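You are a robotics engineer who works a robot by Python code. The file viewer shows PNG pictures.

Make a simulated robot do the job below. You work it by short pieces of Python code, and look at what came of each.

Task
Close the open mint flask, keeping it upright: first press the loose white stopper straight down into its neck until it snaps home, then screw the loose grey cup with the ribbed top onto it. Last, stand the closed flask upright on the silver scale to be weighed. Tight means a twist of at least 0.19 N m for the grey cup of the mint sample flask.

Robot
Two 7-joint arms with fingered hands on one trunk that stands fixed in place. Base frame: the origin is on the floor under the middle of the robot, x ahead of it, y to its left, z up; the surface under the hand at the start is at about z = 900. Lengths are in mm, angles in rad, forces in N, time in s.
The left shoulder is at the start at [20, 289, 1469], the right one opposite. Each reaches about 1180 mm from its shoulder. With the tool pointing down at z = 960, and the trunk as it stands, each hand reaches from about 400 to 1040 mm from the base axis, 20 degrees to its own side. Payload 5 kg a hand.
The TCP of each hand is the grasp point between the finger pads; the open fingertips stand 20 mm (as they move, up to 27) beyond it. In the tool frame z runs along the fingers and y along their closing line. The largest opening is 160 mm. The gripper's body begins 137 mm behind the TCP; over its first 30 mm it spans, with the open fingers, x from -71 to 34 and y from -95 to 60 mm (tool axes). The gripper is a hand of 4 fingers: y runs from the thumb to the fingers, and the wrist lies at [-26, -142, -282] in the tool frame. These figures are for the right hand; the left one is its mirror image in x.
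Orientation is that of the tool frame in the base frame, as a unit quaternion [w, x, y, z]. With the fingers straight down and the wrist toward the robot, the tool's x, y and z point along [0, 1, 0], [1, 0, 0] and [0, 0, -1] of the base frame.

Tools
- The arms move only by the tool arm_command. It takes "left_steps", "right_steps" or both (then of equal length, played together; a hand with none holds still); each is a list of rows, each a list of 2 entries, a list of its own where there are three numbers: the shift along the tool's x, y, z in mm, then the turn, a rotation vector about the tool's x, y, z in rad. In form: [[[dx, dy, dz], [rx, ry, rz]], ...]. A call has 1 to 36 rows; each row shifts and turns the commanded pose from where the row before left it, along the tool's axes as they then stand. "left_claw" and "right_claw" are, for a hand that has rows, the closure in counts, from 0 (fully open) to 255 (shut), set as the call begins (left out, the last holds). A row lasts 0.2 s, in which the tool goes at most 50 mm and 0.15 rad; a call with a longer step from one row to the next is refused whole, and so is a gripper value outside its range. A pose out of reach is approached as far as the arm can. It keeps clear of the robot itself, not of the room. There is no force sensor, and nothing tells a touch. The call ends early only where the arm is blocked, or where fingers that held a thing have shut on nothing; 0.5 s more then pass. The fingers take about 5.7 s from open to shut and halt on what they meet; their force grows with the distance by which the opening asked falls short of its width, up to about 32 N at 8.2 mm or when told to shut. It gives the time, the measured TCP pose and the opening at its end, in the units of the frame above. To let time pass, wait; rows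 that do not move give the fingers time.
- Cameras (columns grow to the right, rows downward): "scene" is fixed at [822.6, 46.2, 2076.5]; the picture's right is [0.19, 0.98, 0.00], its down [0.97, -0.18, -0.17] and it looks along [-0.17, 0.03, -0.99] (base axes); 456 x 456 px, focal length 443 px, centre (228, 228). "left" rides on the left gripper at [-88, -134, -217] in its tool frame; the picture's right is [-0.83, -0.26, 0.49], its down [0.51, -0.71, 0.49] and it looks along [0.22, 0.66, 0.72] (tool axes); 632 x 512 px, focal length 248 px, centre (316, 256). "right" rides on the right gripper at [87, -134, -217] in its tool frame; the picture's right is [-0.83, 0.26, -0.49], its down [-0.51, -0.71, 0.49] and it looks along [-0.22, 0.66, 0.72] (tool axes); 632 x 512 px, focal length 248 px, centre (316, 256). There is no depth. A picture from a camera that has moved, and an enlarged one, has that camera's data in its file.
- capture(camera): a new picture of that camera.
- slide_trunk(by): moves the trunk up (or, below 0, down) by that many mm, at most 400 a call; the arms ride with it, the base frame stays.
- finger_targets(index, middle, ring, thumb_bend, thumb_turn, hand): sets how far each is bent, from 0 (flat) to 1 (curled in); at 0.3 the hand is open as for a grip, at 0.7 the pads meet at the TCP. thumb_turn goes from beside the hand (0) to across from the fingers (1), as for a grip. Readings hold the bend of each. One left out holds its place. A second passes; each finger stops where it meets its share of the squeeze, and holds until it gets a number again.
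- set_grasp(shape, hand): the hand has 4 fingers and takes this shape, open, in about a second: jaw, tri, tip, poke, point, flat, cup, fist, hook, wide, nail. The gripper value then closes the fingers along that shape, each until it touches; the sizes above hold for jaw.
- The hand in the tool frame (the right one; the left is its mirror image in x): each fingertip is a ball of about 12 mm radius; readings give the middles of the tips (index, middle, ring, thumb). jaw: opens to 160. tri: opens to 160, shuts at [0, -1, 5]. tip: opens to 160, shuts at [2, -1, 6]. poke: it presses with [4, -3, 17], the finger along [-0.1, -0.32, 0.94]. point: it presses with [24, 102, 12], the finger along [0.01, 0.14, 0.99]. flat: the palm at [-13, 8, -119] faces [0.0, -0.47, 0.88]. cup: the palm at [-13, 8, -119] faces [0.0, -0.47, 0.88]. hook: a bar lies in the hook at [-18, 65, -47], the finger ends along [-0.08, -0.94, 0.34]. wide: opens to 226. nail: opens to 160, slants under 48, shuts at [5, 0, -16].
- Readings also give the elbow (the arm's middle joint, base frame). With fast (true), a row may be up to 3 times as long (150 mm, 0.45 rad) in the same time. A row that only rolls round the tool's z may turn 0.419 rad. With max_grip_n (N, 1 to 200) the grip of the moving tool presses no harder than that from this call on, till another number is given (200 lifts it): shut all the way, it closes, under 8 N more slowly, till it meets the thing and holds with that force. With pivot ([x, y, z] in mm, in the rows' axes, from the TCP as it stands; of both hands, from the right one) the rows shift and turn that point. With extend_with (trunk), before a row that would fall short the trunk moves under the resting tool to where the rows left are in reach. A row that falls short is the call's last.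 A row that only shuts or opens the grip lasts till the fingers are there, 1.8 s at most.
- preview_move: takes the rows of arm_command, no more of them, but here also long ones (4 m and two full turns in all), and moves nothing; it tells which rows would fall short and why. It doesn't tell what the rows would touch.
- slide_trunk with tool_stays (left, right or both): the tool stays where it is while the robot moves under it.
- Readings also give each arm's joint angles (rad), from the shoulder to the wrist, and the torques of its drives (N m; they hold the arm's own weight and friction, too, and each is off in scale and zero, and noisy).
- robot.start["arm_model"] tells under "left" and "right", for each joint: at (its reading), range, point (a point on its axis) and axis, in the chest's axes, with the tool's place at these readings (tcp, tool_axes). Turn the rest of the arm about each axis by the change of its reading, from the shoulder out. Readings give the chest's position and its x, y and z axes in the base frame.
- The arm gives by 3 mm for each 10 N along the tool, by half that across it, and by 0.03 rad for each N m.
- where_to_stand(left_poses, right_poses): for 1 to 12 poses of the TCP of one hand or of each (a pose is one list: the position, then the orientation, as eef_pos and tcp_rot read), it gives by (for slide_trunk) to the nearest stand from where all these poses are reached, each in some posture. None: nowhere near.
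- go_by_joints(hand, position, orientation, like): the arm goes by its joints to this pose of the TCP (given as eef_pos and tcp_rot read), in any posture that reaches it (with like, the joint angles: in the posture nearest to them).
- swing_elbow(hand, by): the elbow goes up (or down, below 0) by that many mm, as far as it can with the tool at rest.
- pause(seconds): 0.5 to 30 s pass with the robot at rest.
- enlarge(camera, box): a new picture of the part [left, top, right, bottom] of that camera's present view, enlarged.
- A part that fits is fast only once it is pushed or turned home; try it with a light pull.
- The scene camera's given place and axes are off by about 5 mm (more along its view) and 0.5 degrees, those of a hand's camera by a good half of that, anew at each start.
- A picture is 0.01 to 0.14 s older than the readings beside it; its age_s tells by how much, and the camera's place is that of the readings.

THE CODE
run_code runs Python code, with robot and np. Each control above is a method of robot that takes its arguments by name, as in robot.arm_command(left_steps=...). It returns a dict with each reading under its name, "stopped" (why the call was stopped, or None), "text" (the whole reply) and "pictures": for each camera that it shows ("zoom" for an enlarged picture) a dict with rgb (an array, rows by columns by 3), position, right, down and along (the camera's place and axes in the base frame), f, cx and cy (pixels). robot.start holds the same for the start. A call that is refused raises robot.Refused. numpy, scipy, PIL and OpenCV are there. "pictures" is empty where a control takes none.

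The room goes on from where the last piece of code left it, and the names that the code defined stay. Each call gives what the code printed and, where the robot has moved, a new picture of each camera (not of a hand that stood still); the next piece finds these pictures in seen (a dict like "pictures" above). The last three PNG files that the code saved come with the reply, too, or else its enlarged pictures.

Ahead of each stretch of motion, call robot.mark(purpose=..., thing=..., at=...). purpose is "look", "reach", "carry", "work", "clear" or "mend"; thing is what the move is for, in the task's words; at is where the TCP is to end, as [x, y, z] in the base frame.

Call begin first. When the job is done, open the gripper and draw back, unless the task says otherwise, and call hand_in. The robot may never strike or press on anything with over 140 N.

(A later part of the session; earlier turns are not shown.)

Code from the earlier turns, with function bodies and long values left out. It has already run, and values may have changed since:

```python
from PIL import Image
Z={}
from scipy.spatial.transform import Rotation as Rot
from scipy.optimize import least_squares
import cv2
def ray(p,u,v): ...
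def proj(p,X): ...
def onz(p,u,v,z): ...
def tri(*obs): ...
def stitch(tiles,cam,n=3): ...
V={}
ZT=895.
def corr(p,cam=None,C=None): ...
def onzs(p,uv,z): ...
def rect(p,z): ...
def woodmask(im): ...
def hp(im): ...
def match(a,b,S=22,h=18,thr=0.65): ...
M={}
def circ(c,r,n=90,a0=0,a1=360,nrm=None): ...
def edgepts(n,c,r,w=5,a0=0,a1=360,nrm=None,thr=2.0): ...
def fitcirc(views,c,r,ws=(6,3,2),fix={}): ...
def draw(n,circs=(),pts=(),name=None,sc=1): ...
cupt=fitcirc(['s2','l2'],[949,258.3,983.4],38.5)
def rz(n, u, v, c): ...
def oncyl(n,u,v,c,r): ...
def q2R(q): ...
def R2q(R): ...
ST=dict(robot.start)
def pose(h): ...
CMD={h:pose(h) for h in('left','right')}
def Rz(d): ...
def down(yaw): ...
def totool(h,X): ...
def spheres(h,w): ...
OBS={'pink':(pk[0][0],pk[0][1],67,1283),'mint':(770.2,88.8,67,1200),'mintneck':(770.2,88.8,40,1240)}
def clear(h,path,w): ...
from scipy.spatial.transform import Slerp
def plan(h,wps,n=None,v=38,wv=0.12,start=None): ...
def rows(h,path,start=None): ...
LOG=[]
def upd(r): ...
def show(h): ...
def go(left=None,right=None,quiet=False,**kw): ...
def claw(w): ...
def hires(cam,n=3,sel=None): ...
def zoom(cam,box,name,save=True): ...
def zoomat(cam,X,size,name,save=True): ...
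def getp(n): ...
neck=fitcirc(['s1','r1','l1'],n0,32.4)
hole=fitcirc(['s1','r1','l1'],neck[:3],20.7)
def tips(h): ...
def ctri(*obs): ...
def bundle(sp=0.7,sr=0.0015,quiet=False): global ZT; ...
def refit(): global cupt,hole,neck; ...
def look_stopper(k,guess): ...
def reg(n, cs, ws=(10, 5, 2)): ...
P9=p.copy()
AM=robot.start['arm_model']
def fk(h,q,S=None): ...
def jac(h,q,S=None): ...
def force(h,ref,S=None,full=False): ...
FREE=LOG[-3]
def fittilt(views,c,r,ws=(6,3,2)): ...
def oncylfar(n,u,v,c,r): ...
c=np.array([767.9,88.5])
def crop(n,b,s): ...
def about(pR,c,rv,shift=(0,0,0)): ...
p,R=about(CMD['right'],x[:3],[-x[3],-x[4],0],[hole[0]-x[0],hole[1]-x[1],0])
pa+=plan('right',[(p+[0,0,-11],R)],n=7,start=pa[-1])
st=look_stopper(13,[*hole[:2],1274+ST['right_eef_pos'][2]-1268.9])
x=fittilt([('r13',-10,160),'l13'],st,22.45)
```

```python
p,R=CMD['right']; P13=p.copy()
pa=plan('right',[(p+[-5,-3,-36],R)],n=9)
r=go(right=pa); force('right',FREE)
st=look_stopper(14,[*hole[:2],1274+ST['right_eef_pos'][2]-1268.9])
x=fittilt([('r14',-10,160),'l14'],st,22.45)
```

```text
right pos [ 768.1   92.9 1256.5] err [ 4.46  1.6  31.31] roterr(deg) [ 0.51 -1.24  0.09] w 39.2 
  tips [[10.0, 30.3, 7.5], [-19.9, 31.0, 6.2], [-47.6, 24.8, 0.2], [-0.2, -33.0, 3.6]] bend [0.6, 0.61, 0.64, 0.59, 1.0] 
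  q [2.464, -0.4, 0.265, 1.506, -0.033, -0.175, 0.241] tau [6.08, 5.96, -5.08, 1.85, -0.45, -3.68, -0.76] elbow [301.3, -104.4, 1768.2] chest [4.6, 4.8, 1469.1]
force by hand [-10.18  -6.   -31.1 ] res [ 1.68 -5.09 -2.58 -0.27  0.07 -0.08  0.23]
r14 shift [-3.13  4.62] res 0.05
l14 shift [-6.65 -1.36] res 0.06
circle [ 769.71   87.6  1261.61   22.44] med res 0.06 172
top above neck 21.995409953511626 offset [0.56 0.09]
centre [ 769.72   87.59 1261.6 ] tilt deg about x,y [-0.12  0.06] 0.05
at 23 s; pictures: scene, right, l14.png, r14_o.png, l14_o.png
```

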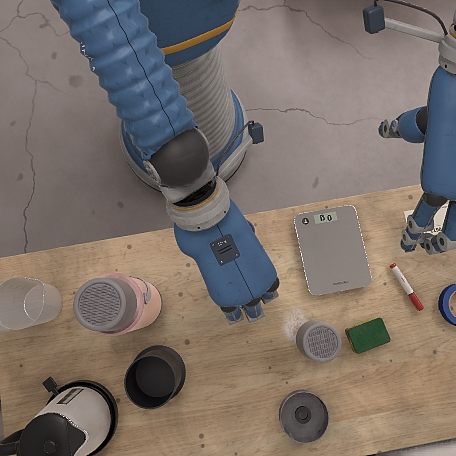

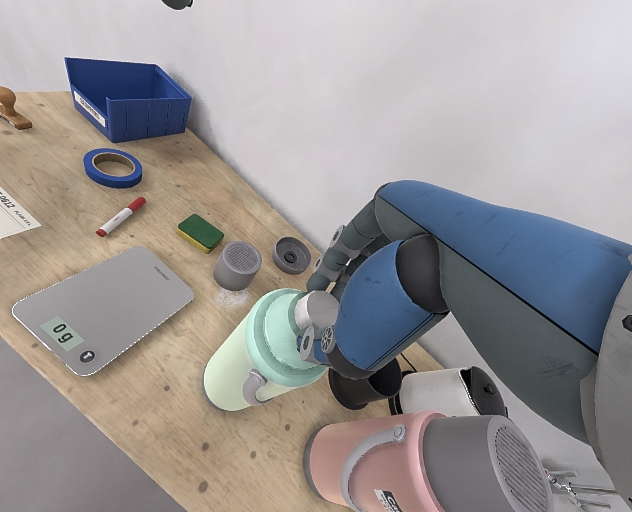

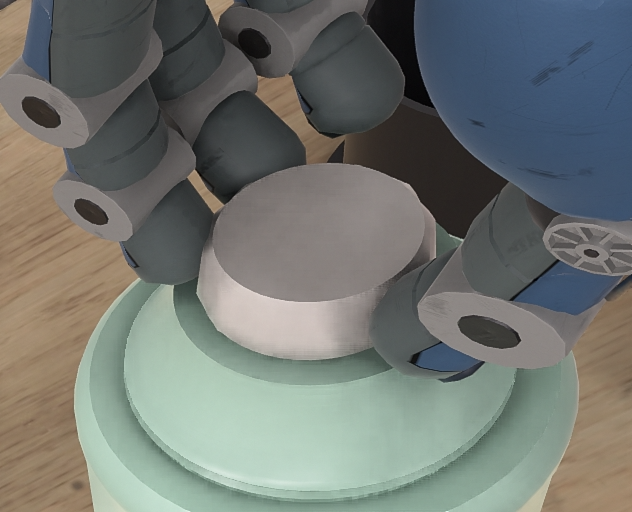

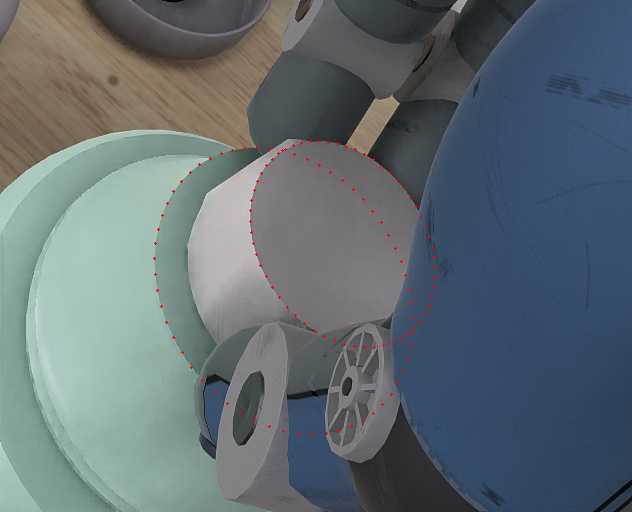

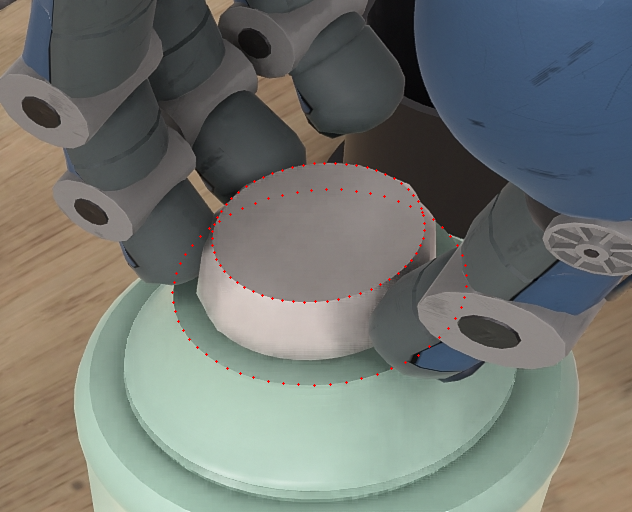

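```python
pa=plan('right',[(P13+[0,0,-7],R),(P13+[0,0,-2.5],R)],n=8)
r=go(right=pa); force('right',FREE)
st=look_stopper(15,[*hole[:2],1262])
x=fittilt([('r15',-10,160),'l15'],st,22.45)
```

```text
right pos [ 769.1   92.1 1258.4] err [ 0.46 -2.2  -0.29] roterr(deg) [ 0.   -0.01 -0.01] w 37.3 
  tips [[10.0, 30.3, 7.5], [-19.9, 31.0, 6.2], [-47.6, 24.8, 0.2], [0.1, -33.3, 4.2]] bend [0.6, 0.61, 0.64, 0.59, 1.0] 
  q [2.48, -0.396, 0.274, 1.506, -0.033, -0.206, 0.239] tau [32.21, 21.96, -5.6, -20.98, 0.08, 5.92, 0.12] elbow [298.8, -107.9, 1772.4] chest [11.9, 3.9, 1468.7]
force by hand [3.56 0.27 1.88] res [ 0.38 -0.18  0.07  0.94 -0.12  0.17  0.13]
r15 shift [-4.12  3.27] res 0.06
l15 shift [-5.17 -8.85] res 0.05
circle [ 769.33   87.67 1262.36   22.39] med res 0.06 173
top above neck 22.746766478626796 offset [0.18 0.17]
centre [ 769.43   87.6  1262.22] tilt deg about x,y [0.06 0.17] 0.06
at 25 s; pictures: scene, l15.png, r15_o.png, l15_o.png
```

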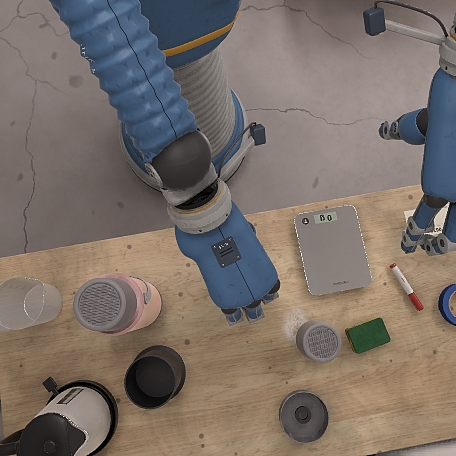

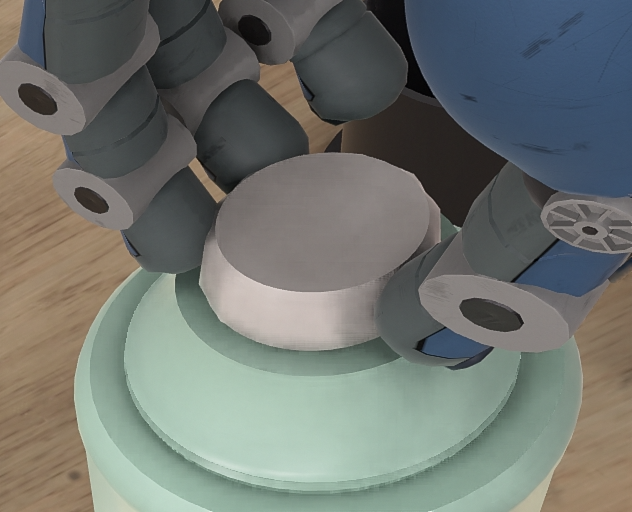

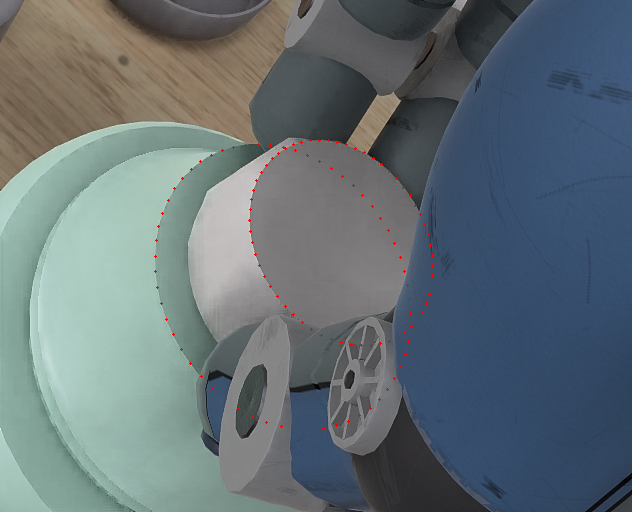

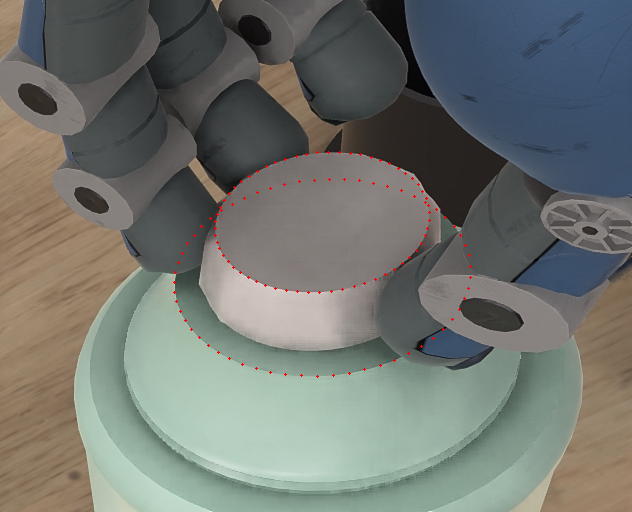

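```python
def side(az,pitch=0):
    z=np.array([np.cos(np.radians(az)),np.sin(np.radians(az)),0]); xx=np.array([0,0,1.]); y=np.cross(z,xx)
    return np.stack([xx,y,z],1)@Rot.from_euler('y',-pitch,degrees=True).as_matrix()
def ik(h,p,R,q0,wq=0.5):
    rg=np.array(AM[h]['range']); q0=np.clip(q0,rg[:,0]+.03,rg[:,1]-.03)
    def f(q):
        a,b,_,_=fk(h,q); return np.concatenate([a-p,300*Rot.from_matrix(b@R.T).as_rotvec(),wq*(q-q0)])
    s=least_squares(f,q0,bounds=(rg[:,0]+.02,rg[:,1]-.02)); return s.x,np.linalg.norm(s.fun[:6])
F=np.array([769.5,87.5])
print('scale', [onzs(getp('s3'),[[u,v]],921)[0] for u,v in[(124,144),(195,131),(247,362),(221,246)]], ctri(('s3',124,144),('left0',1318,1147),('right0',22,750)), ctri(('s3',209,133),('left0',1240,1178)))
for az in (25,35,45,55):
    Rg=side(az); g=np.array([*F,1148]); 
    path=[(np.array([740,70,1320.]),CMD['right'][1]),(g-150*Rg[:,2]+[0,0,60],side(az,25)),(g-100*Rg[:,2],Rg),(g,Rg),(g+[0,0,50],Rg),(np.array([750,345,1198.]),side(az+15)),(np.array([750,345,1168.]),side(az+15))]
    print(az,robot.preview_move(right_steps=rows('right',path))['text'],clear('right',path[2:4],160))
    q=np.array(ST['right_joint angles'])
    for p,R in path:
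        q,e=ik('right',p,R,q); print('   ',q,round(e,1),fk('right',q)[2][3].round())
```

```text
scale [array([643.42, 292.03, 921.  ]), array([643.26, 346.84, 921.  ]), array([819.19, 347.01, 921.  ]), array([731.96, 347.01, 921.  ])] (array([644.16, 291.68, 923.05]), [np.float64(0.4), np.float64(0.6), np.float64(0.3)]) (array([646.39, 357.19, 919.55]), [np.float64(0.1), np.float64(0.1)])
25 every row is in reach
right fingertips at the last pose, as now bent (base frame): [[774.0, 324.0, 1181.0], [773.0, 324.0, 1151.0], [765.0, 325.0, 1123.0], [731.0, 372.0, 1171.0]] {'pink': 53.9, 'mint': 11.4, 'mintneck': 38.4}
    [ 2.59 -0.33  0.31  1.57 -0.04 -0.27  0.22] 0.0 [ 271. -131. 1810.]
    [ 2.21 -0.38  0.66  2.13  0.99  1.45  1.05] 0.0 [ 365. -100. 1691.]
    [ 1.71 -0.38  0.49  1.78  0.62  1.88  1.26] 0.0 [ 432. -105. 1497.]
    [ 1.68 -0.38  0.49  1.51  0.57  1.69  1.11] 0.0 [ 433. -105. 1482.]
    [ 1.78 -0.36  0.55  1.6   0.6   1.7   1.08] 0.0 [ 433. -114. 1527.]
    [ 1.35 -0.38  1.05  1.15 -0.03  1.54  0.49] 0.0 [ 413.  -93. 1364.]
    [ 1.27 -0.38  1.06  1.08 -0.11  1.51  0.48] 0.0 [ 403.  -92. 1333.]
35 every row is in reach
right fingertips at the last pose, as now bent (base frame): [[777.0, 329.0, 1181.0], [777.0, 328.0, 1151.0], [768.0, 328.0, 1123.0], [726.0, 368.0, 1171.0]] {'pink': 31.7, 'mint': 11.6, 'mintneck': 38.6}
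    [ 2.59 -0.33  0.31  1.57 -0.04 -0.27  0.22] 0.0 [ 271. -131. 1810.]
    [ 2.28 -0.38  0.5   2.23  0.72  1.33  1.18] 0.0 [ 354. -104. 1712.]
    [ 1.78 -0.38  0.35  1.88  0.47  1.79  1.38] 0.0 [ 431. -109. 1521.]
    [ 1.74 -0.38  0.39  1.61  0.45  1.6   1.23] 0.0 [ 433. -108. 1507.]
    [ 1.85 -0.36  0.44  1.7   0.47  1.59  1.21] 0.0 [ 429. -116. 1553.]
    [ 1.55 -0.38  0.82  1.27  0.09  1.4   0.73] 0.0 [ 428.  -97. 1436.]
    [ 1.47 -0.38  0.81  1.22  0.03  1.4   0.72] 0.0 [ 424.  -97. 1405.]
45 every row is in reach
right fingertips at the last pose, as now bent (base frame): [[779.0, 334.0, 1181.0], [779.0, 333.0, 1151.0], [771.0, 331.0, 1123.0], [722.0, 364.0, 1171.0]] {'pink': 10.4, 'mint': 11.8, 'mintneck': 38.8}
    [ 2.59 -0.33  0.31  1.57 -0.04 -0.27  0.22] 0.0 [ 271. -131. 1810.]
    [ 2.21 -0.15  0.41  2.27  0.35  1.35  1.07] 0.0 [ 396. -204. 1705.]
    [ 1.76 -0.21  0.32  1.92  0.13  1.76  1.32] 0.0 [ 456. -181. 1520.]
    [ 1.74 -0.27  0.37  1.67  0.18  1.56  1.24] 0.0 [ 450. -154. 1510.]
    [ 1.85 -0.25  0.42  1.75  0.21  1.54  1.23] 0.0 [ 445. -161. 1557.]
    [ 1.66 -0.38  0.66  1.34  0.03  1.27  0.93] 0.0 [ 431. -100. 1479.]
    [ 1.59 -0.38  0.65  1.29 -0.01  1.26  0.93] 0.0 [ 430. -101. 1448.]
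55 every row is in reach
right fingertips at the last pose, as now bent (base frame): [[780.0, 340.0, 1181.0], [780.0, 339.0, 1151.0], [772.0, 335.0, 1123.0], [719.0, 359.0, 1171.0]] {'pink': 0.7, 'mint': 12.1, 'mintneck': 39.1}
    [ 2.59 -0.33  0.31  1.57 -0.04 -0.27  0.22] 0.0 [ 271. -131. 1810.]
    [ 2.13  0.17  0.41  2.23 -0.    1.23  0.83] 0.0 [ 415. -347. 1679.]
    [ 1.7   0.11  0.43  1.9  -0.33  1.6   1.09] 0.0 [ 469. -323. 1494.]
    [ 1.66  0.    0.53  1.68 -0.23  1.45  1.06] 0.0 [ 471. -270. 1479.]
    [ 1.76  0.03  0.56  1.77 -0.19  1.44  1.04] 0.0 [ 468. -280. 1523.]
    [ 1.66 -0.29  0.65  1.36 -0.19  1.13  1.02] 0.0 [ 445. -137. 1481.]
    [ 1.6  -0.31  0.63  1.3  -0.22  1.13  1.04] 0.0 [ 443. -132. 1455.]
at 25 s; pictures: scene
```

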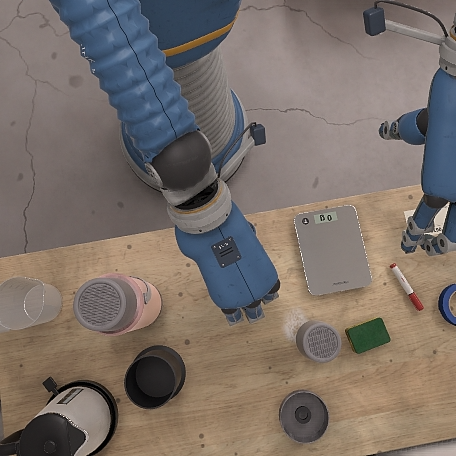

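```python
for y0 in (60,90,120,150):
    path=[(np.array([900,290,1150.]),down(-10)),(np.array([948,257,965.]),down(-10)),(np.array([930,257,1330.]),down(0)),(np.array([*F,1350.]),down(y0/2)),(np.array([*F,1340.]),down(y0)),(np.array([*F,1265.]),down(y0))]
    path+=[(np.array([*F,1265.]),down(y0-15*k)) for k in range(1,26)]
    print(y0,robot.preview_move(left_steps=rows('left',path))['text'])
for sg in(1,-1):
    q=np.array(ST['left_joint angles'])
    for y in range(0,220,20):
        q,e=ik('left',np.array([*F,1265.]),down(sg*y),q); print(sg*y,q,round(e,1),fk('left',q)[2][3].round())
```

```text
60 left hand would fall short: row 4, 5, 6, 7, 8, 9, 10, 11, 12, 13, 14, 15, 16, 17, 18, 19, 20, 21, 22, 23, 24, 25, 26, 27, 28, 29, 30, 31 (row 4: the arm would meet the other arm; short by 21.0 mm and 0.052 rad; the last pose is in reach with the trunk moved by -150.0 mm; with extend_with the robot looks for a place from which the rows are in reach)
left fingertips at the last pose, as now bent (base frame): [[841.0, 143.0, 1262.0], [820.0, 165.0, 1261.0], [801.0, 186.0, 1267.0], [703.0, 21.0, 1263.0]]
90 left hand would fall short: row 4, 5, 6, 7, 8, 9, 10, 11, 12, 13, 14, 15, 16, 17, 18, 19, 20, 21, 22, 23, 24, 25, 26, 27, 28, 29, 30, 31 (row 4: the arm would meet the other arm; short by 29.0 mm and 0.105 rad; the last pose is in reach with the trunk moved by -150.0 mm; with extend_with the robot looks for a place from which the rows are in reach)
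left fingertips at the last pose, as now bent (base frame): [[803.0, 172.0, 1262.0], [774.0, 180.0, 1261.0], [747.0, 189.0, 1267.0], [745.0, -3.0, 1263.0]]
120 left hand would fall short: row 4, 5, 6, 7, 8, 9, 10, 11, 12, 13, 14, 15, 16, 17, 18, 19, 20, 21, 22, 23, 24, 25, 26, 27, 28, 29, 30, 31 (row 4: the arm would meet the other arm; short by 29.0 mm and 0.122 rad; no clear posture reaches the last pose from here; it does with the tool turned by [-0.244, -0.07, 0.0] rad about the base axes; with extend_with the robot looks for a place from which the rows are in reach)
left fingertips at the last pose, as now bent (base frame): [[756.0, 177.0, 1262.0], [727.0, 171.0, 1261.0], [698.0, 164.0, 1267.0], [793.0, -3.0, 1263.0]]
150 left hand would fall short: row 4, 5, 6, 7, 8, 9, 10, 11, 12, 13, 14, 15, 16, 17, 18, 19, 20, 21, 22, 23, 24, 25, 26, 27, 28, 29, 30, 31 (row 4: the arm would meet the other arm; short by 29.0 mm and 0.157 rad; no clear posture reaches the last pose from here; it does with the tool turned by [-0.367, -0.367, 0.0] rad about the base axes; with extend_with the robot looks for a place from which the rows are in reach)
left fingertips at the last pose, as now bent (base frame): [[712.0, 159.0, 1262.0], [690.0, 138.0, 1260.0], [669.0, 118.0, 1266.0], [835.0, 21.0, 1264.0]]
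0 [ 2.53 -0.34  0.07  1.65  0.16 -0.21  0.18] 0.0 [ 295.  141. 1793.]
20 [ 2.52 -0.38  0.13  1.6  -0.5  -0.41  1.16] 0.0 [ 292.  121. 1785.]
40 [ 2.46 -0.38  0.2   1.48 -0.66 -0.72  1.58] 0.0 [ 309.  119. 1768.]
60 [ 2.36 -0.38  0.24  1.29 -0.65 -1.05  1.84] 0.0 [ 336.  118. 1739.]
80 [ 2.23 -0.38  0.25  1.05 -0.61 -1.37  2.05] 0.0 [ 369.  117. 1695.]
100 [ 2.06 -0.38  0.23  0.74 -0.55 -1.68  2.24] 0.0 [ 403.  118. 1632.]
120 [ 1.84 -0.38  0.17  0.33 -0.47 -1.99  2.44] 6.4 [ 430.  120. 1547.]
140 [ 1.87 -0.38 -0.08  0.39 -0.07 -1.99  2.72] 31.2 [ 430.  128. 1560.]
160 [ 1.88 -0.37 -0.29  0.43  0.31 -1.99  2.98] 46.7 [ 433.  137. 1566.]
180 [ 1.89 -0.38 -0.69  0.57  0.82 -1.99  2.98] 81.1 [ 433.  146. 1577.]
200 [ 1.93 -0.38 -0.8   0.81  1.08 -1.95  2.98] 130.2 [ 428.  148. 1597.]
0 [ 2.53 -0.34  0.07  1.65  0.16 -0.21  0.18] 0.0 [ 295.  141. 1793.]
-20 [ 2.47 -0.06  0.24  1.63 -0.04 -0.2  -0.13] 0.0 [ 328.  259. 1796.]
-40 [ 2.36  0.18  0.42  1.54 -0.18 -0.34 -0.47] 0.0 [ 359.  358. 1759.]
-60 [ 2.21  0.31  0.62  1.39 -0.23 -0.59 -0.83] 0.0 [ 386.  410. 1704.]
-80 [ 2.07  0.33  0.76  1.18 -0.23 -0.9  -1.17] 0.0 [ 413.  412. 1654.]
-100 [ 1.95  0.25  0.85  0.9  -0.23 -1.24 -1.48] 0.0 [ 440.  376. 1610.]
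-120 [ 1.82  0.08  0.89  0.51 -0.25 -1.63 -1.78] 0.0 [ 463.  301. 1557.]
-140 [ 1.72 -0.09  0.84  0.16 -0.28 -1.94 -2.12] 16.9 [ 464.  225. 1511.]
-160 [ 1.78 -0.15  0.42  0.25 -0.   -1.99 -2.47] 35.9 [ 460.  211. 1531.]
-180 [ 1.85 -0.21  0.25  0.36 -0.   -1.99 -2.82] 47.0 [ 451.  189. 1556.]
-200 [ 1.86 -0.15  0.77  0.49 -0.63 -1.99 -2.98] 50.8 [ 451.  201. 1569.]
at 25 s; pictures: scene
```

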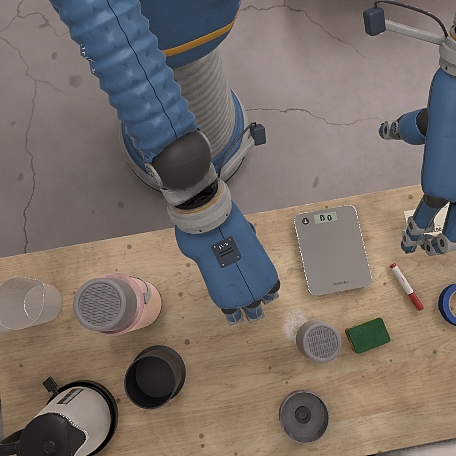

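```python
OBS.update({'mint':(*F,67,1185),'mintsh':(*F,56,1198),'mintneck':(*F,38,1240),'stopper':(*F,26,1262)})
AZ=36; Rg=side(AZ); g=np.array([*F,1150.])-Rg[:,2]*2
p,R=CMD['right']
sl=Slerp([0,1],Rot.from_matrix([R,Rg])); print(np.degrees(Rot.from_matrix(R.T@Rg).magnitude()))
pre=g-95*Rg[:,2]-18*Rg[:,1]
paR=[(p+[0,0,-2],R)]+[(p+[0,0,-3],R)]*4
paR+=plan('right',[(p+[-2,0,34],sl(0.03).as_matrix()),([700,75,1300],sl(0.3).as_matrix()),([655,55,1235],sl(0.7).as_matrix()),(pre,Rg)],start=paR[-1],wv=0.11)
for i,(a,b) in enumerate(paR): print(i,a,clear('right',[(a,b)],min(160,32+5.6*i)))
Rc=down(-35); 
paL=plan('left',[([860,320,1230],down(-25)),([940,262,1040],Rc)],n=len(paR)-5); paL=[CMD['left']]*5+paL
print(clear('left',paL,130),clear('left',[(np.array([948,257,960.]),Rc)],130))
print(robot.preview_move(right_steps=rows('right',paR),left_steps=rows('left',paL))['text'])
```

```text
108.6762330493684
0 [ 768.64   94.3  1256.69] {'pink': 149.0, 'mint': 49.6, 'mintneck': -5.4, 'mintsh': 36.6, 'stopper': -11.6}
1 [ 768.64   94.3  1255.69] {'pink': 150.2, 'mint': 48.5, 'mintneck': -6.5, 'mintsh': 35.5, 'stopper': -8.9}
2 [ 768.64   94.3  1255.69] {'pink': 151.4, 'mint': 48.4, 'mintneck': -6.6, 'mintsh': 35.4, 'stopper': -6.2}
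3 [ 768.64   94.3  1255.69] {'pink': 152.7, 'mint': 48.3, 'mintneck': -6.7, 'mintsh': 35.3, 'stopper': -3.5}
4 [ 768.64   94.3  1255.69] {'pink': 153.9, 'mint': 48.2, 'mintneck': -6.8, 'mintsh': 35.2, 'stopper': -0.7}
5 [ 768.47   94.3  1267.47] {'pink': 154.9, 'mint': 59.6, 'mintneck': 4.9, 'mintsh': 46.6, 'stopper': 2.2}
6 [ 766.61   94.3  1292.72] {'pink': 154.8, 'mint': 83.8, 'mintneck': 29.5, 'mintsh': 70.8, 'stopper': 15.0}
7 [ 758.49   92.62 1295.86] {'pink': 150.5, 'mint': 84.5, 'mintneck': 33.5, 'mintsh': 71.5, 'stopper': 17.7}
8 [ 743.25   88.49 1297.99] {'pink': 138.2, 'mint': 84.6, 'mintneck': 34.7, 'mintsh': 73.4, 'stopper': 17.5}
9 [ 725.19   83.19 1299.28] {'pink': 122.9, 'mint': 87.5, 'mintneck': 34.2, 'mintsh': 75.6, 'stopper': 18.6}
10 [ 708.63   77.99 1299.89] {'pink': 109.4, 'mint': 87.9, 'mintneck': 34.5, 'mintsh': 74.9, 'stopper': 21.0}
11 [ 697.51   74.07 1299.83] {'pink': 98.4, 'mint': 86.5, 'mintneck': 35.4, 'mintsh': 73.5, 'stopper': 23.0}
12 [ 688.38   70.79 1296.6 ] {'pink': 87.9, 'mint': 81.8, 'mintneck': 34.7, 'mintsh': 69.2, 'stopper': 23.5}
13 [ 679.49   67.65 1289.88] {'pink': 78.0, 'mint': 73.6, 'mintneck': 33.5, 'mintsh': 62.2, 'stopper': 23.8}
14 [ 671.33   64.67 1280.46] {'pink': 70.5, 'mint': 63.4, 'mintneck': 32.7, 'mintsh': 53.8, 'stopper': 26.0}
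15 [ 664.34   61.85 1269.15] {'pink': 67.1, 'mint': 52.3, 'mintneck': 29.8, 'mintsh': 45.4, 'stopper': 26.3}
16 [ 659.     59.2  1256.75] {'pink': 65.7, 'mint': 41.9, 'mintneck': 30.5, 'mintsh': 38.7, 'stopper': 27.9}
17 [ 655.77   56.72 1244.08] {'pink': 64.8, 'mint': 33.5, 'mintneck': 30.6, 'mintsh': 35.5, 'stopper': 33.4}
18 [ 655.06   54.42 1231.82] {'pink': 63.7, 'mint': 28.7, 'mintneck': 31.7, 'mintsh': 34.4, 'stopper': 41.2}
19 [ 656.46   52.26 1218.39] {'pink': 62.5, 'mint': 28.4, 'mintneck': 36.7, 'mintsh': 31.6, 'stopper': 48.7}
20 [ 659.71   50.23 1203.22] {'pink': 60.9, 'mint': 24.4, 'mintneck': 43.9, 'mintsh': 33.7, 'stopper': 55.9}
21 [ 664.79   48.35 1186.58] {'pink': 56.5, 'mint': 27.0, 'mintneck': 50.7, 'mintsh': 33.2, 'stopper': 62.7}
22 [ 671.7    46.61 1168.75] {'pink': 51.9, 'mint': 28.2, 'mintneck': 57.2, 'mintsh': 39.2, 'stopper': 69.2}
23 [ 678.09   45.42 1154.76] {'pink': 48.2, 'mint': 33.1, 'mintneck': 62.1, 'mintsh': 44.1, 'stopper': 74.1}
24 [ 680.45   45.05 1150.  ] {'pink': 47.3, 'mint': 34.2, 'mintneck': 63.2, 'mintsh': 45.2, 'stopper': 75.2}
{'pink': 340.9, 'mint': 104.3, 'mintneck': 113.4, 'mintsh': 107.7, 'stopper': 124.4} {'pink': 336.0, 'mint': 79.1, 'mintneck': 108.1, 'mintsh': 90.1, 'stopper': 120.1}
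every row is in reach
left fingertips at the last pose, as now bent (base frame): [[1008.0, 201.0, 1038.0], [1026.0, 225.0, 1037.0], [1043.0, 248.0, 1043.0], [863.0, 316.0, 1040.0]]
right fingertips at the last pose, as now bent (base frame): [[703.0, 23.0, 1162.0], [702.0, 22.0, 1132.0], [694.0, 24.0, 1104.0], [663.0, 73.0, 1152.0]]
at 25 s; pictures: scene
```

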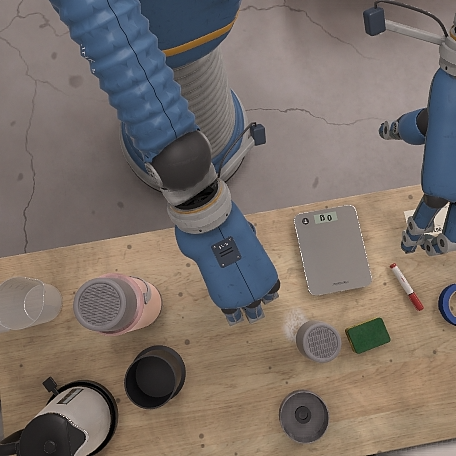

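```python
robot.mark(purpose='clear',thing='white stopper',at=(p+[0,0,34]).round().tolist())
r=go(right=[(p+[0,0,-3],R)]*2,right_claw=claw(72))
if ST['right_width']>62:
    robot.mark(purpose='reach',thing='mint flask (right hand) and grey cup (left hand)',at=g.round().tolist())
    r=go(right=paR[5:],left=paL[5:],right_claw=0,left_claw=claw(125)); print(r['text'][-600:])
```

```text
right pos [ 767.3   91.9 1257.8] err [-1.34 -2.4   2.11] roterr(deg) [ 0.07  0.09 -0.  ] w 72.1 
  tips [[11.7, 49.3, 5.7], [-19.1, 48.0, 6.0], [-48.1, 48.7, -0.3], [-0.5, -49.5, 5.1]] bend [0.52, 0.52, 0.52, 0.52, 1.0] 
  q [2.477, -0.398, 0.274, 1.504, -0.031, -0.208, 0.239] tau [29.15, 18.99, -4.92, -18.21, 0.19, 5.01, 0.05] elbow [298.3, -106.3, 1771.7] chest [9.8, 3.7, 1468.4]
left pos [ 942.2  264.7 1040.1] err [2.2 2.7 0.1] roterr(deg) [ 0.21 -0.15  0.03] w 125.4 
  tips [[-10.9, 73.3, 6.5], [18.9, 74.4, 6.5], [48.9, 76.0, -0.2], [-0.2, -76.1, 5.5]] bend [0.39, 0.39, 0.39, 0.39, 0.99] 
  q [1.714, 0.298, 0.562, 0.768, -0.171, -0.538, -0.829] tau [43.77, 0.43, 8.78, -15.17, 1.91, 2.37, 0.26] elbow [453.4, 402.3, 1503.0] chest [13.9, 3.4, 1466.9]
right pos [ 679.6   44.4 1154. ] err [-0.85 -0.65  4.  ] roterr(deg) [ 0.   0.  -0.1] w 149.9 
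  tips [[11.6, 90.9, 4.6], [-19.3, 91.8, 6.3], [-47.9, 93.5, 0.9], [0.3, -92.9, 3.5]] bend [0.3, 0.3, 0.3, 0.34, 0.97] 
  q [1.691, -0.194, 0.527, 1.909, 0.255, 1.909, 1.141] tau [26.21, 1.58, 12.83, -2.67, -1.28, 6.56, -0.71] elbow [456.6, -185.9, 1493.1] chest [13.9, 3.4, 1466.9]
bend: [0.3, 0.3, 0.3, 0.34, 0.97]
right_fingertips: [[11.6, 90.9, 4.6], [-19.3, 91.8, 6.3], [-47.9, 93.5, 0.9], [0.3, -92.9, 3.5]]
right_joint angles: [1.691, -0.194, 0.527, 1.909, 0.255, 1.909, 1.141]
right_joint torques: [26.21, 1.58, 12.83, -2.67, -1.28, 6.56, -0.71]
right_elbow: [456.6, -185.9, 1493.1]
left joints allow a turn about the tool's z of: [0.175, -1.745]
right joints allow a turn about the tool's z of: [6.283, -0.349]
trunk travel left (down, up): [-471.0, 219.0]
chest position: [13.9, 3.4, 1466.9]
chest axes: [[1.0, -0.0001, -0.0092], [0.0, 1.0, -0.0021], [0.0092, 0.0021, 1.0]]
at 32 s; pictures: scene, right, left
```

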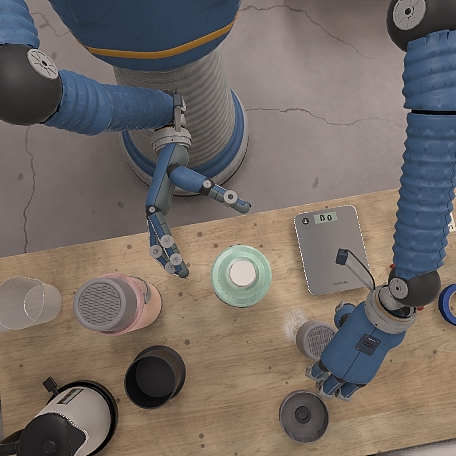

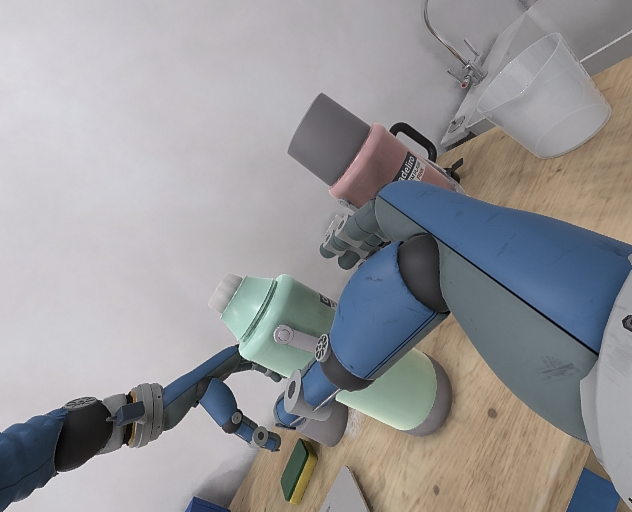

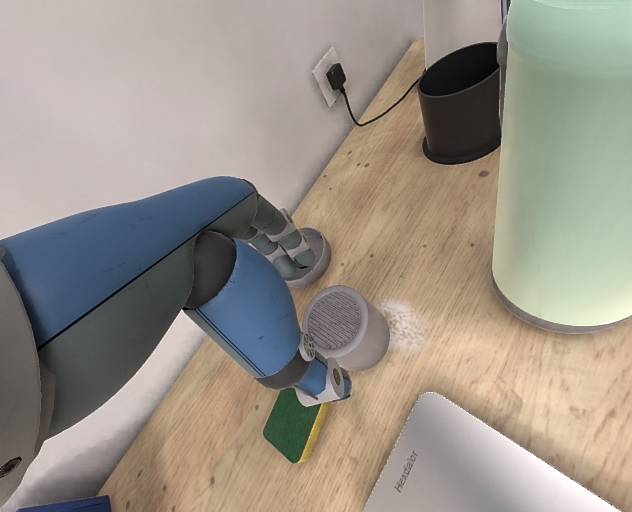

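```python
def addview(cam,name,sel):
    V[name]=stitch(hires(cam,sel=sel),cam); V[name]['view']=name; M['scene0',name]=match('scene0',name,S=10)
addview('right','right3',[(1,1),(2,1),(1,2),(2,2),(2,0)]); addview('left','left3',[(i,j) for i in(1,2) for j in(0,1,2)])
E=bundle(); refit()
zoom('scene',[204,238,280,314],'s4'); Z['s4']['view']='scene0'
zoomat('right',[*F,1225],110,'r16'); Z['r16']['view']='right3'
zoomat('left',[*cupt[:2],960],110,'l16'); Z['l16']['view']='left3'
st=fitcirc(['s4'],[*neck[:2],hole[2]+22.4],22.45,ws=(8,4,2),fix={2:hole[2]+22.4})
th=fitcirc(['s4'],[*st[:2],hole[2]-33],46,ws=(8,4,2),fix={2:hole[2]-33})
c2=fitcirc(['s2','l2','l16'],cupt[:3],cupt[3],ws=(4,3,2))
draw('s4',[st,th],sc=2); draw('r16',[st,th,[*st[:2],hole[2],32.4]]); draw('l16',[c2,[*c2[:2],ZT,49.5]])
```

```text
scene0 right0 416 [0.03 0.06]
scene0 left0 402 [0.03 0.11]
right0 left0 347 [0.04 0.12]
scene0 right1 195 [0.04 0.1 ]
scene0 right2 335 [0.03 0.09]
scene0 left2 373 [0.03 0.09]
scene0 right3 33 [0.09 0.15]
scene0 left3 244 [0.03 0.07]
scene [ 1.44 -2.18  6.17] [-0.12  0.24 -0.51] sd [0.67 1.27 1.38]
left [ 1.13 -1.09 -0.54] [-0.26  0.4  -0.09] sd [0.78 0.79 1.25]
right [-2.5  -1.46  0.06] [ 0.24  0.03 -0.09] sd [0.66 0.51 1.27]
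ZT 900.6711616356064 1.0465160208888564
{'left0': ([0.7, -0.3, 0.3], [-1.4, 0.8, -0.2]), 'left2': ([-0.5, 0.1, 0.4], [0.2, -0.9, -0.0]), 'left3': ([-0.1, 0.2, -0.7], [0.8, 0.6, 0.1]), 'right0': ([-0.5, 0.3, -0.2], [-0.9, 0.5, 0.2]), 'right1': ([0.9, 0.1, 0.9], [0.2, -0.6, 0.7]), 'right2': ([-0.4, -0.0, -0.7], [-0.1, 0.2, -1.5]), 'right3': ([-0.0, -0.4, 0.0], [1.1, -0.1, 0.5])}
circle [ 770.72   89.77 1237.29   32.44] med res 0.11 257
circle [ 770.67   89.78 1238.16   20.85] med res 0.08 269
circle [949.73 260.22 982.34  37.  ] med res 0.21 161
circle [ 770.47   88.98 1260.56   22.47] med res 0.07 90
circle [ 770.28   88.73 1205.16   46.17] med res 0.12 88
circle [949.91 260.45 981.87  36.91] med res 0.2 209
at 40 s; pictures: s4_o.png, r16_o.png, l16_o.png
```

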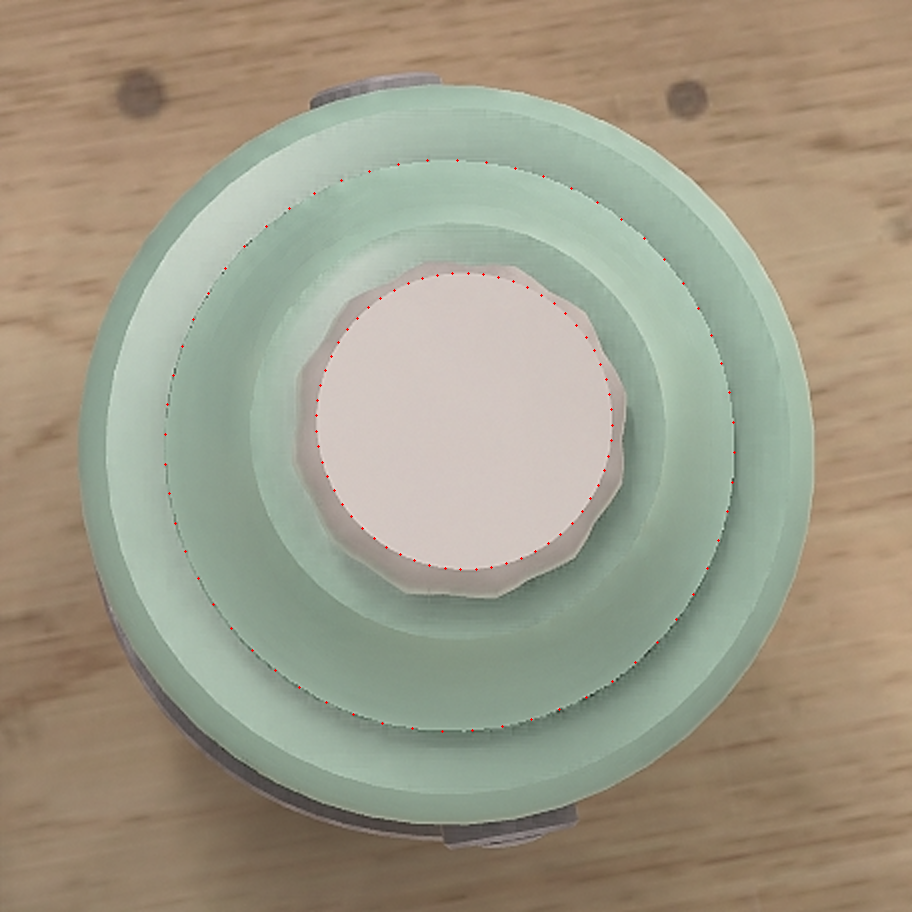

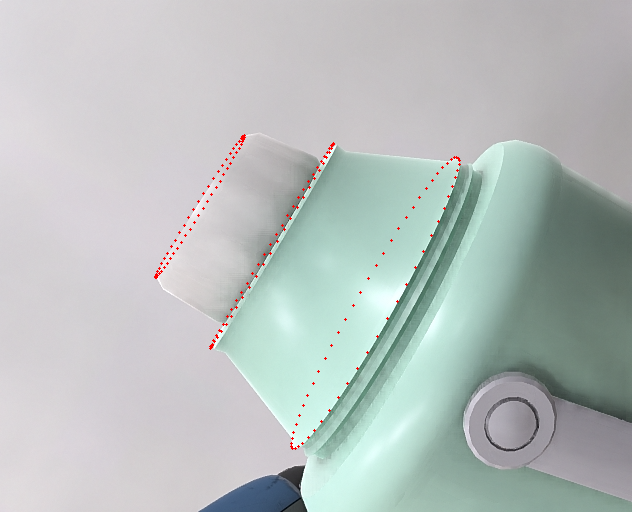

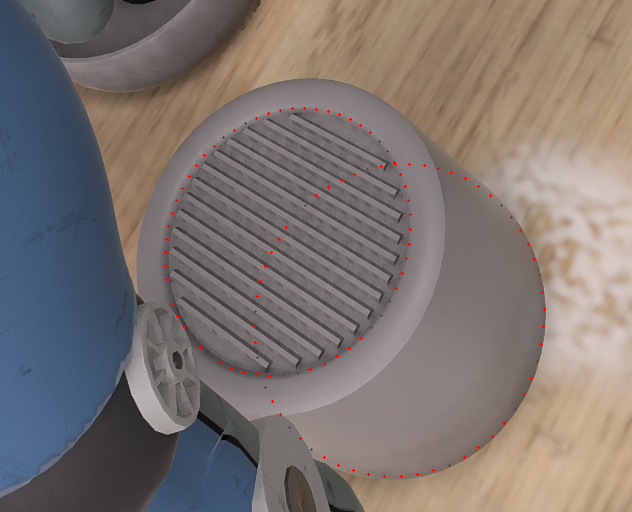

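```python
F=np.array([770.3,88.8]); OFF={'right':np.array([-1.2,-1.3,2.5]),'left':np.array([1.4,1.7,0.])}
g=np.array([*F,1148.])-Rg@np.array([0,-1,3])-OFF['right']
gc=np.array([c2[0],c2[1],967])-Rc@np.array([3,-1,0])-OFF['left']
paR=plan('right',[(g-45*Rg[:,2]-4*Rg[:,1],Rg),(g,Rg)],n=7)
paL=plan('left',[(gc+[0,0,38],Rc),(gc,Rc)],n=7)
print(clear('right',paR,160))
r=go(right=paR,left=paL)
FREE=LOG[-1]
print(totool('right',[*F,1148]),totool('left',c2[:3]))
zoom('scene',[170,190,310,330],'s5');
```

```text
{'pink': 43.2, 'mint': 11.8, 'mintneck': 40.8, 'mintsh': 22.8, 'stopper': 52.8}
left pos [946.9 255.8 970.2] err [-0.71  0.08  3.2 ] roterr(deg) [ 0.05 -0.1   0.03] w 125.4 
  tips [[-10.9, 73.3, 6.5], [18.9, 74.4, 6.5], [48.9, 76.0, -0.2], [-0.2, -76.1, 5.5]] bend [0.39, 0.39, 0.39, 0.39, 0.99] 
  q [1.559, 0.251, 0.609, 0.606, -0.145, -0.546, -0.894] tau [43.68, 0.02, 7.27, -14.95, 2.08, 2.09, 0.25] elbow [458.7, 379.4, 1433.4] chest [14.4, 3.5, 1466.7]
right pos [ 767.2   86.4 1147.9] err [-2.46 -1.13  2.4 ] roterr(deg) [-0.13 -0.13 -0.08] w 149.9 
  tips [[11.6, 90.9, 4.6], [-19.3, 91.8, 6.3], [-47.9, 93.5, 0.9], [0.3, -92.9, 3.5]] bend [0.3, 0.3, 0.3, 0.34, 0.97] 
  q [1.681, -0.229, 0.531, 1.653, 0.265, 1.686, 1.079] tau [29.01, 1.37, 12.42, -5.77, -1.62, 6.33, -0.63] elbow [453.3, -168.3, 1487.4] chest [14.4, 3.5, 1466.7]
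[ 0.1  -0.12  3.92] [  5.56  -0.19 -11.66]
at 45 s; pictures: scene, right, left, s5.png
```

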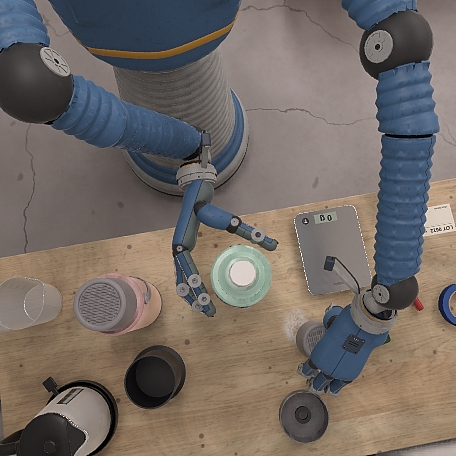

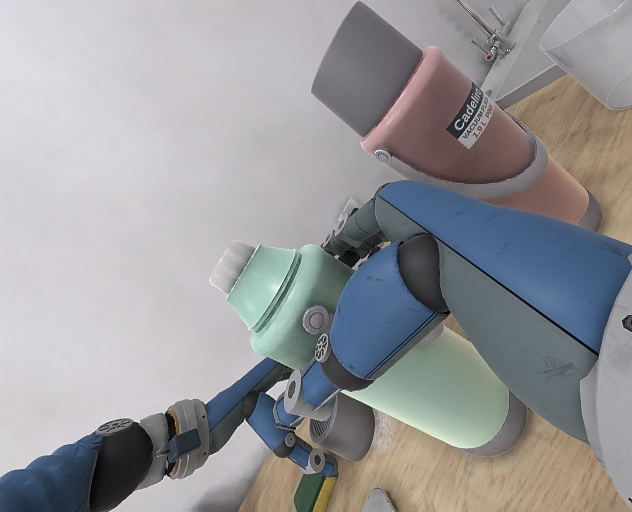

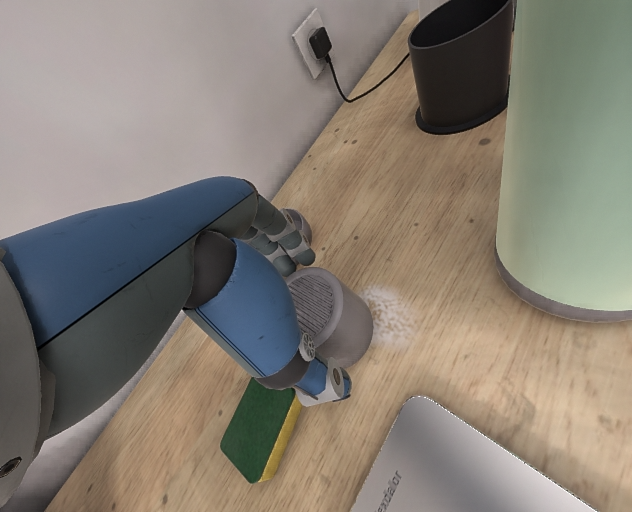

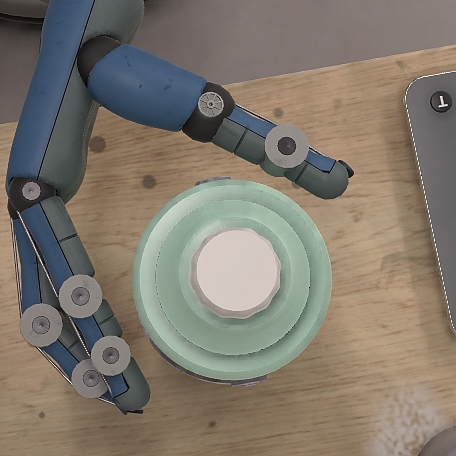

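```python
p,R=CMD['right']
r=go(right=[(p+2*R[:,2],R)]*2,right_claw=claw(104),max_grip_n=32)
p,R=CMD['left']
r=go(left=[(p+R@np.array([1,0,2]),R)]*2,left_claw=claw(80),max_grip_n=11)
force('right',FREE);force('left',FREE)
zoom('scene',[170,190,310,330],'s5'); Z['s5']['view']='scene0'
st=fitcirc(['s5'],[*F,1260.6],22.45,ws=(8,4,2),fix={2:1260.6})
zoomat('left',[*cupt[:2],955],130,'l17');zoomat('right',[*cupt[:2],955],100,'r17');
```

```text
right pos [ 769.8   87.4 1148.5] err [-1.48 -1.3   3.  ] roterr(deg) [-0.03  0.08  0.08] w 115.9 
  tips [[10.9, 69.2, 5.8], [-19.8, 69.0, 6.0], [-48.1, 68.8, 1.1], [-0.4, -73.9, 5.2]] bend [0.42, 0.42, 0.42, 0.4, 0.99] 
  q [1.681, -0.229, 0.531, 1.648, 0.265, 1.682, 1.077] tau [28.85, 0.88, 12.29, -5.23, -1.78, 6.61, -0.64] elbow [453.3, -168.3, 1487.4] chest [14.1, 2.8, 1468.7]
left pos [947.8 258.2 967.3] err [-0.38  1.66  2.3 ] roterr(deg) [0.   0.   0.03] w 91.0 
  tips [[-9.6, 55.0, 5.2], [20.1, 55.7, 6.3], [48.0, 52.6, 0.2], [0.3, -60.7, 4.2]] bend [0.49, 0.48, 0.5, 0.46, 1.0] 
  q [1.552, 0.25, 0.611, 0.595, -0.143, -0.552, -0.895] tau [43.64, 0.68, 7.04, -15.23, 2.02, 2.04, 0.24] elbow [456.0, 381.0, 1435.0] chest [13.9, 2.9, 1468.7]
force by hand [0.01 0.37 0.84] res [ 0.25 -0.35  0.6  -0.03  0.2  -0.02  0.07]
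force by hand [-0.41  0.64  0.28] res [-0.09  0.08  0.04 -0.12  0.05 -0.01  0.02]
circle [ 770.33   88.14 1260.6    23.17] med res 0.27 71
at 49 s; pictures: scene, right, left, s5.png, l17.png, r17.png
```

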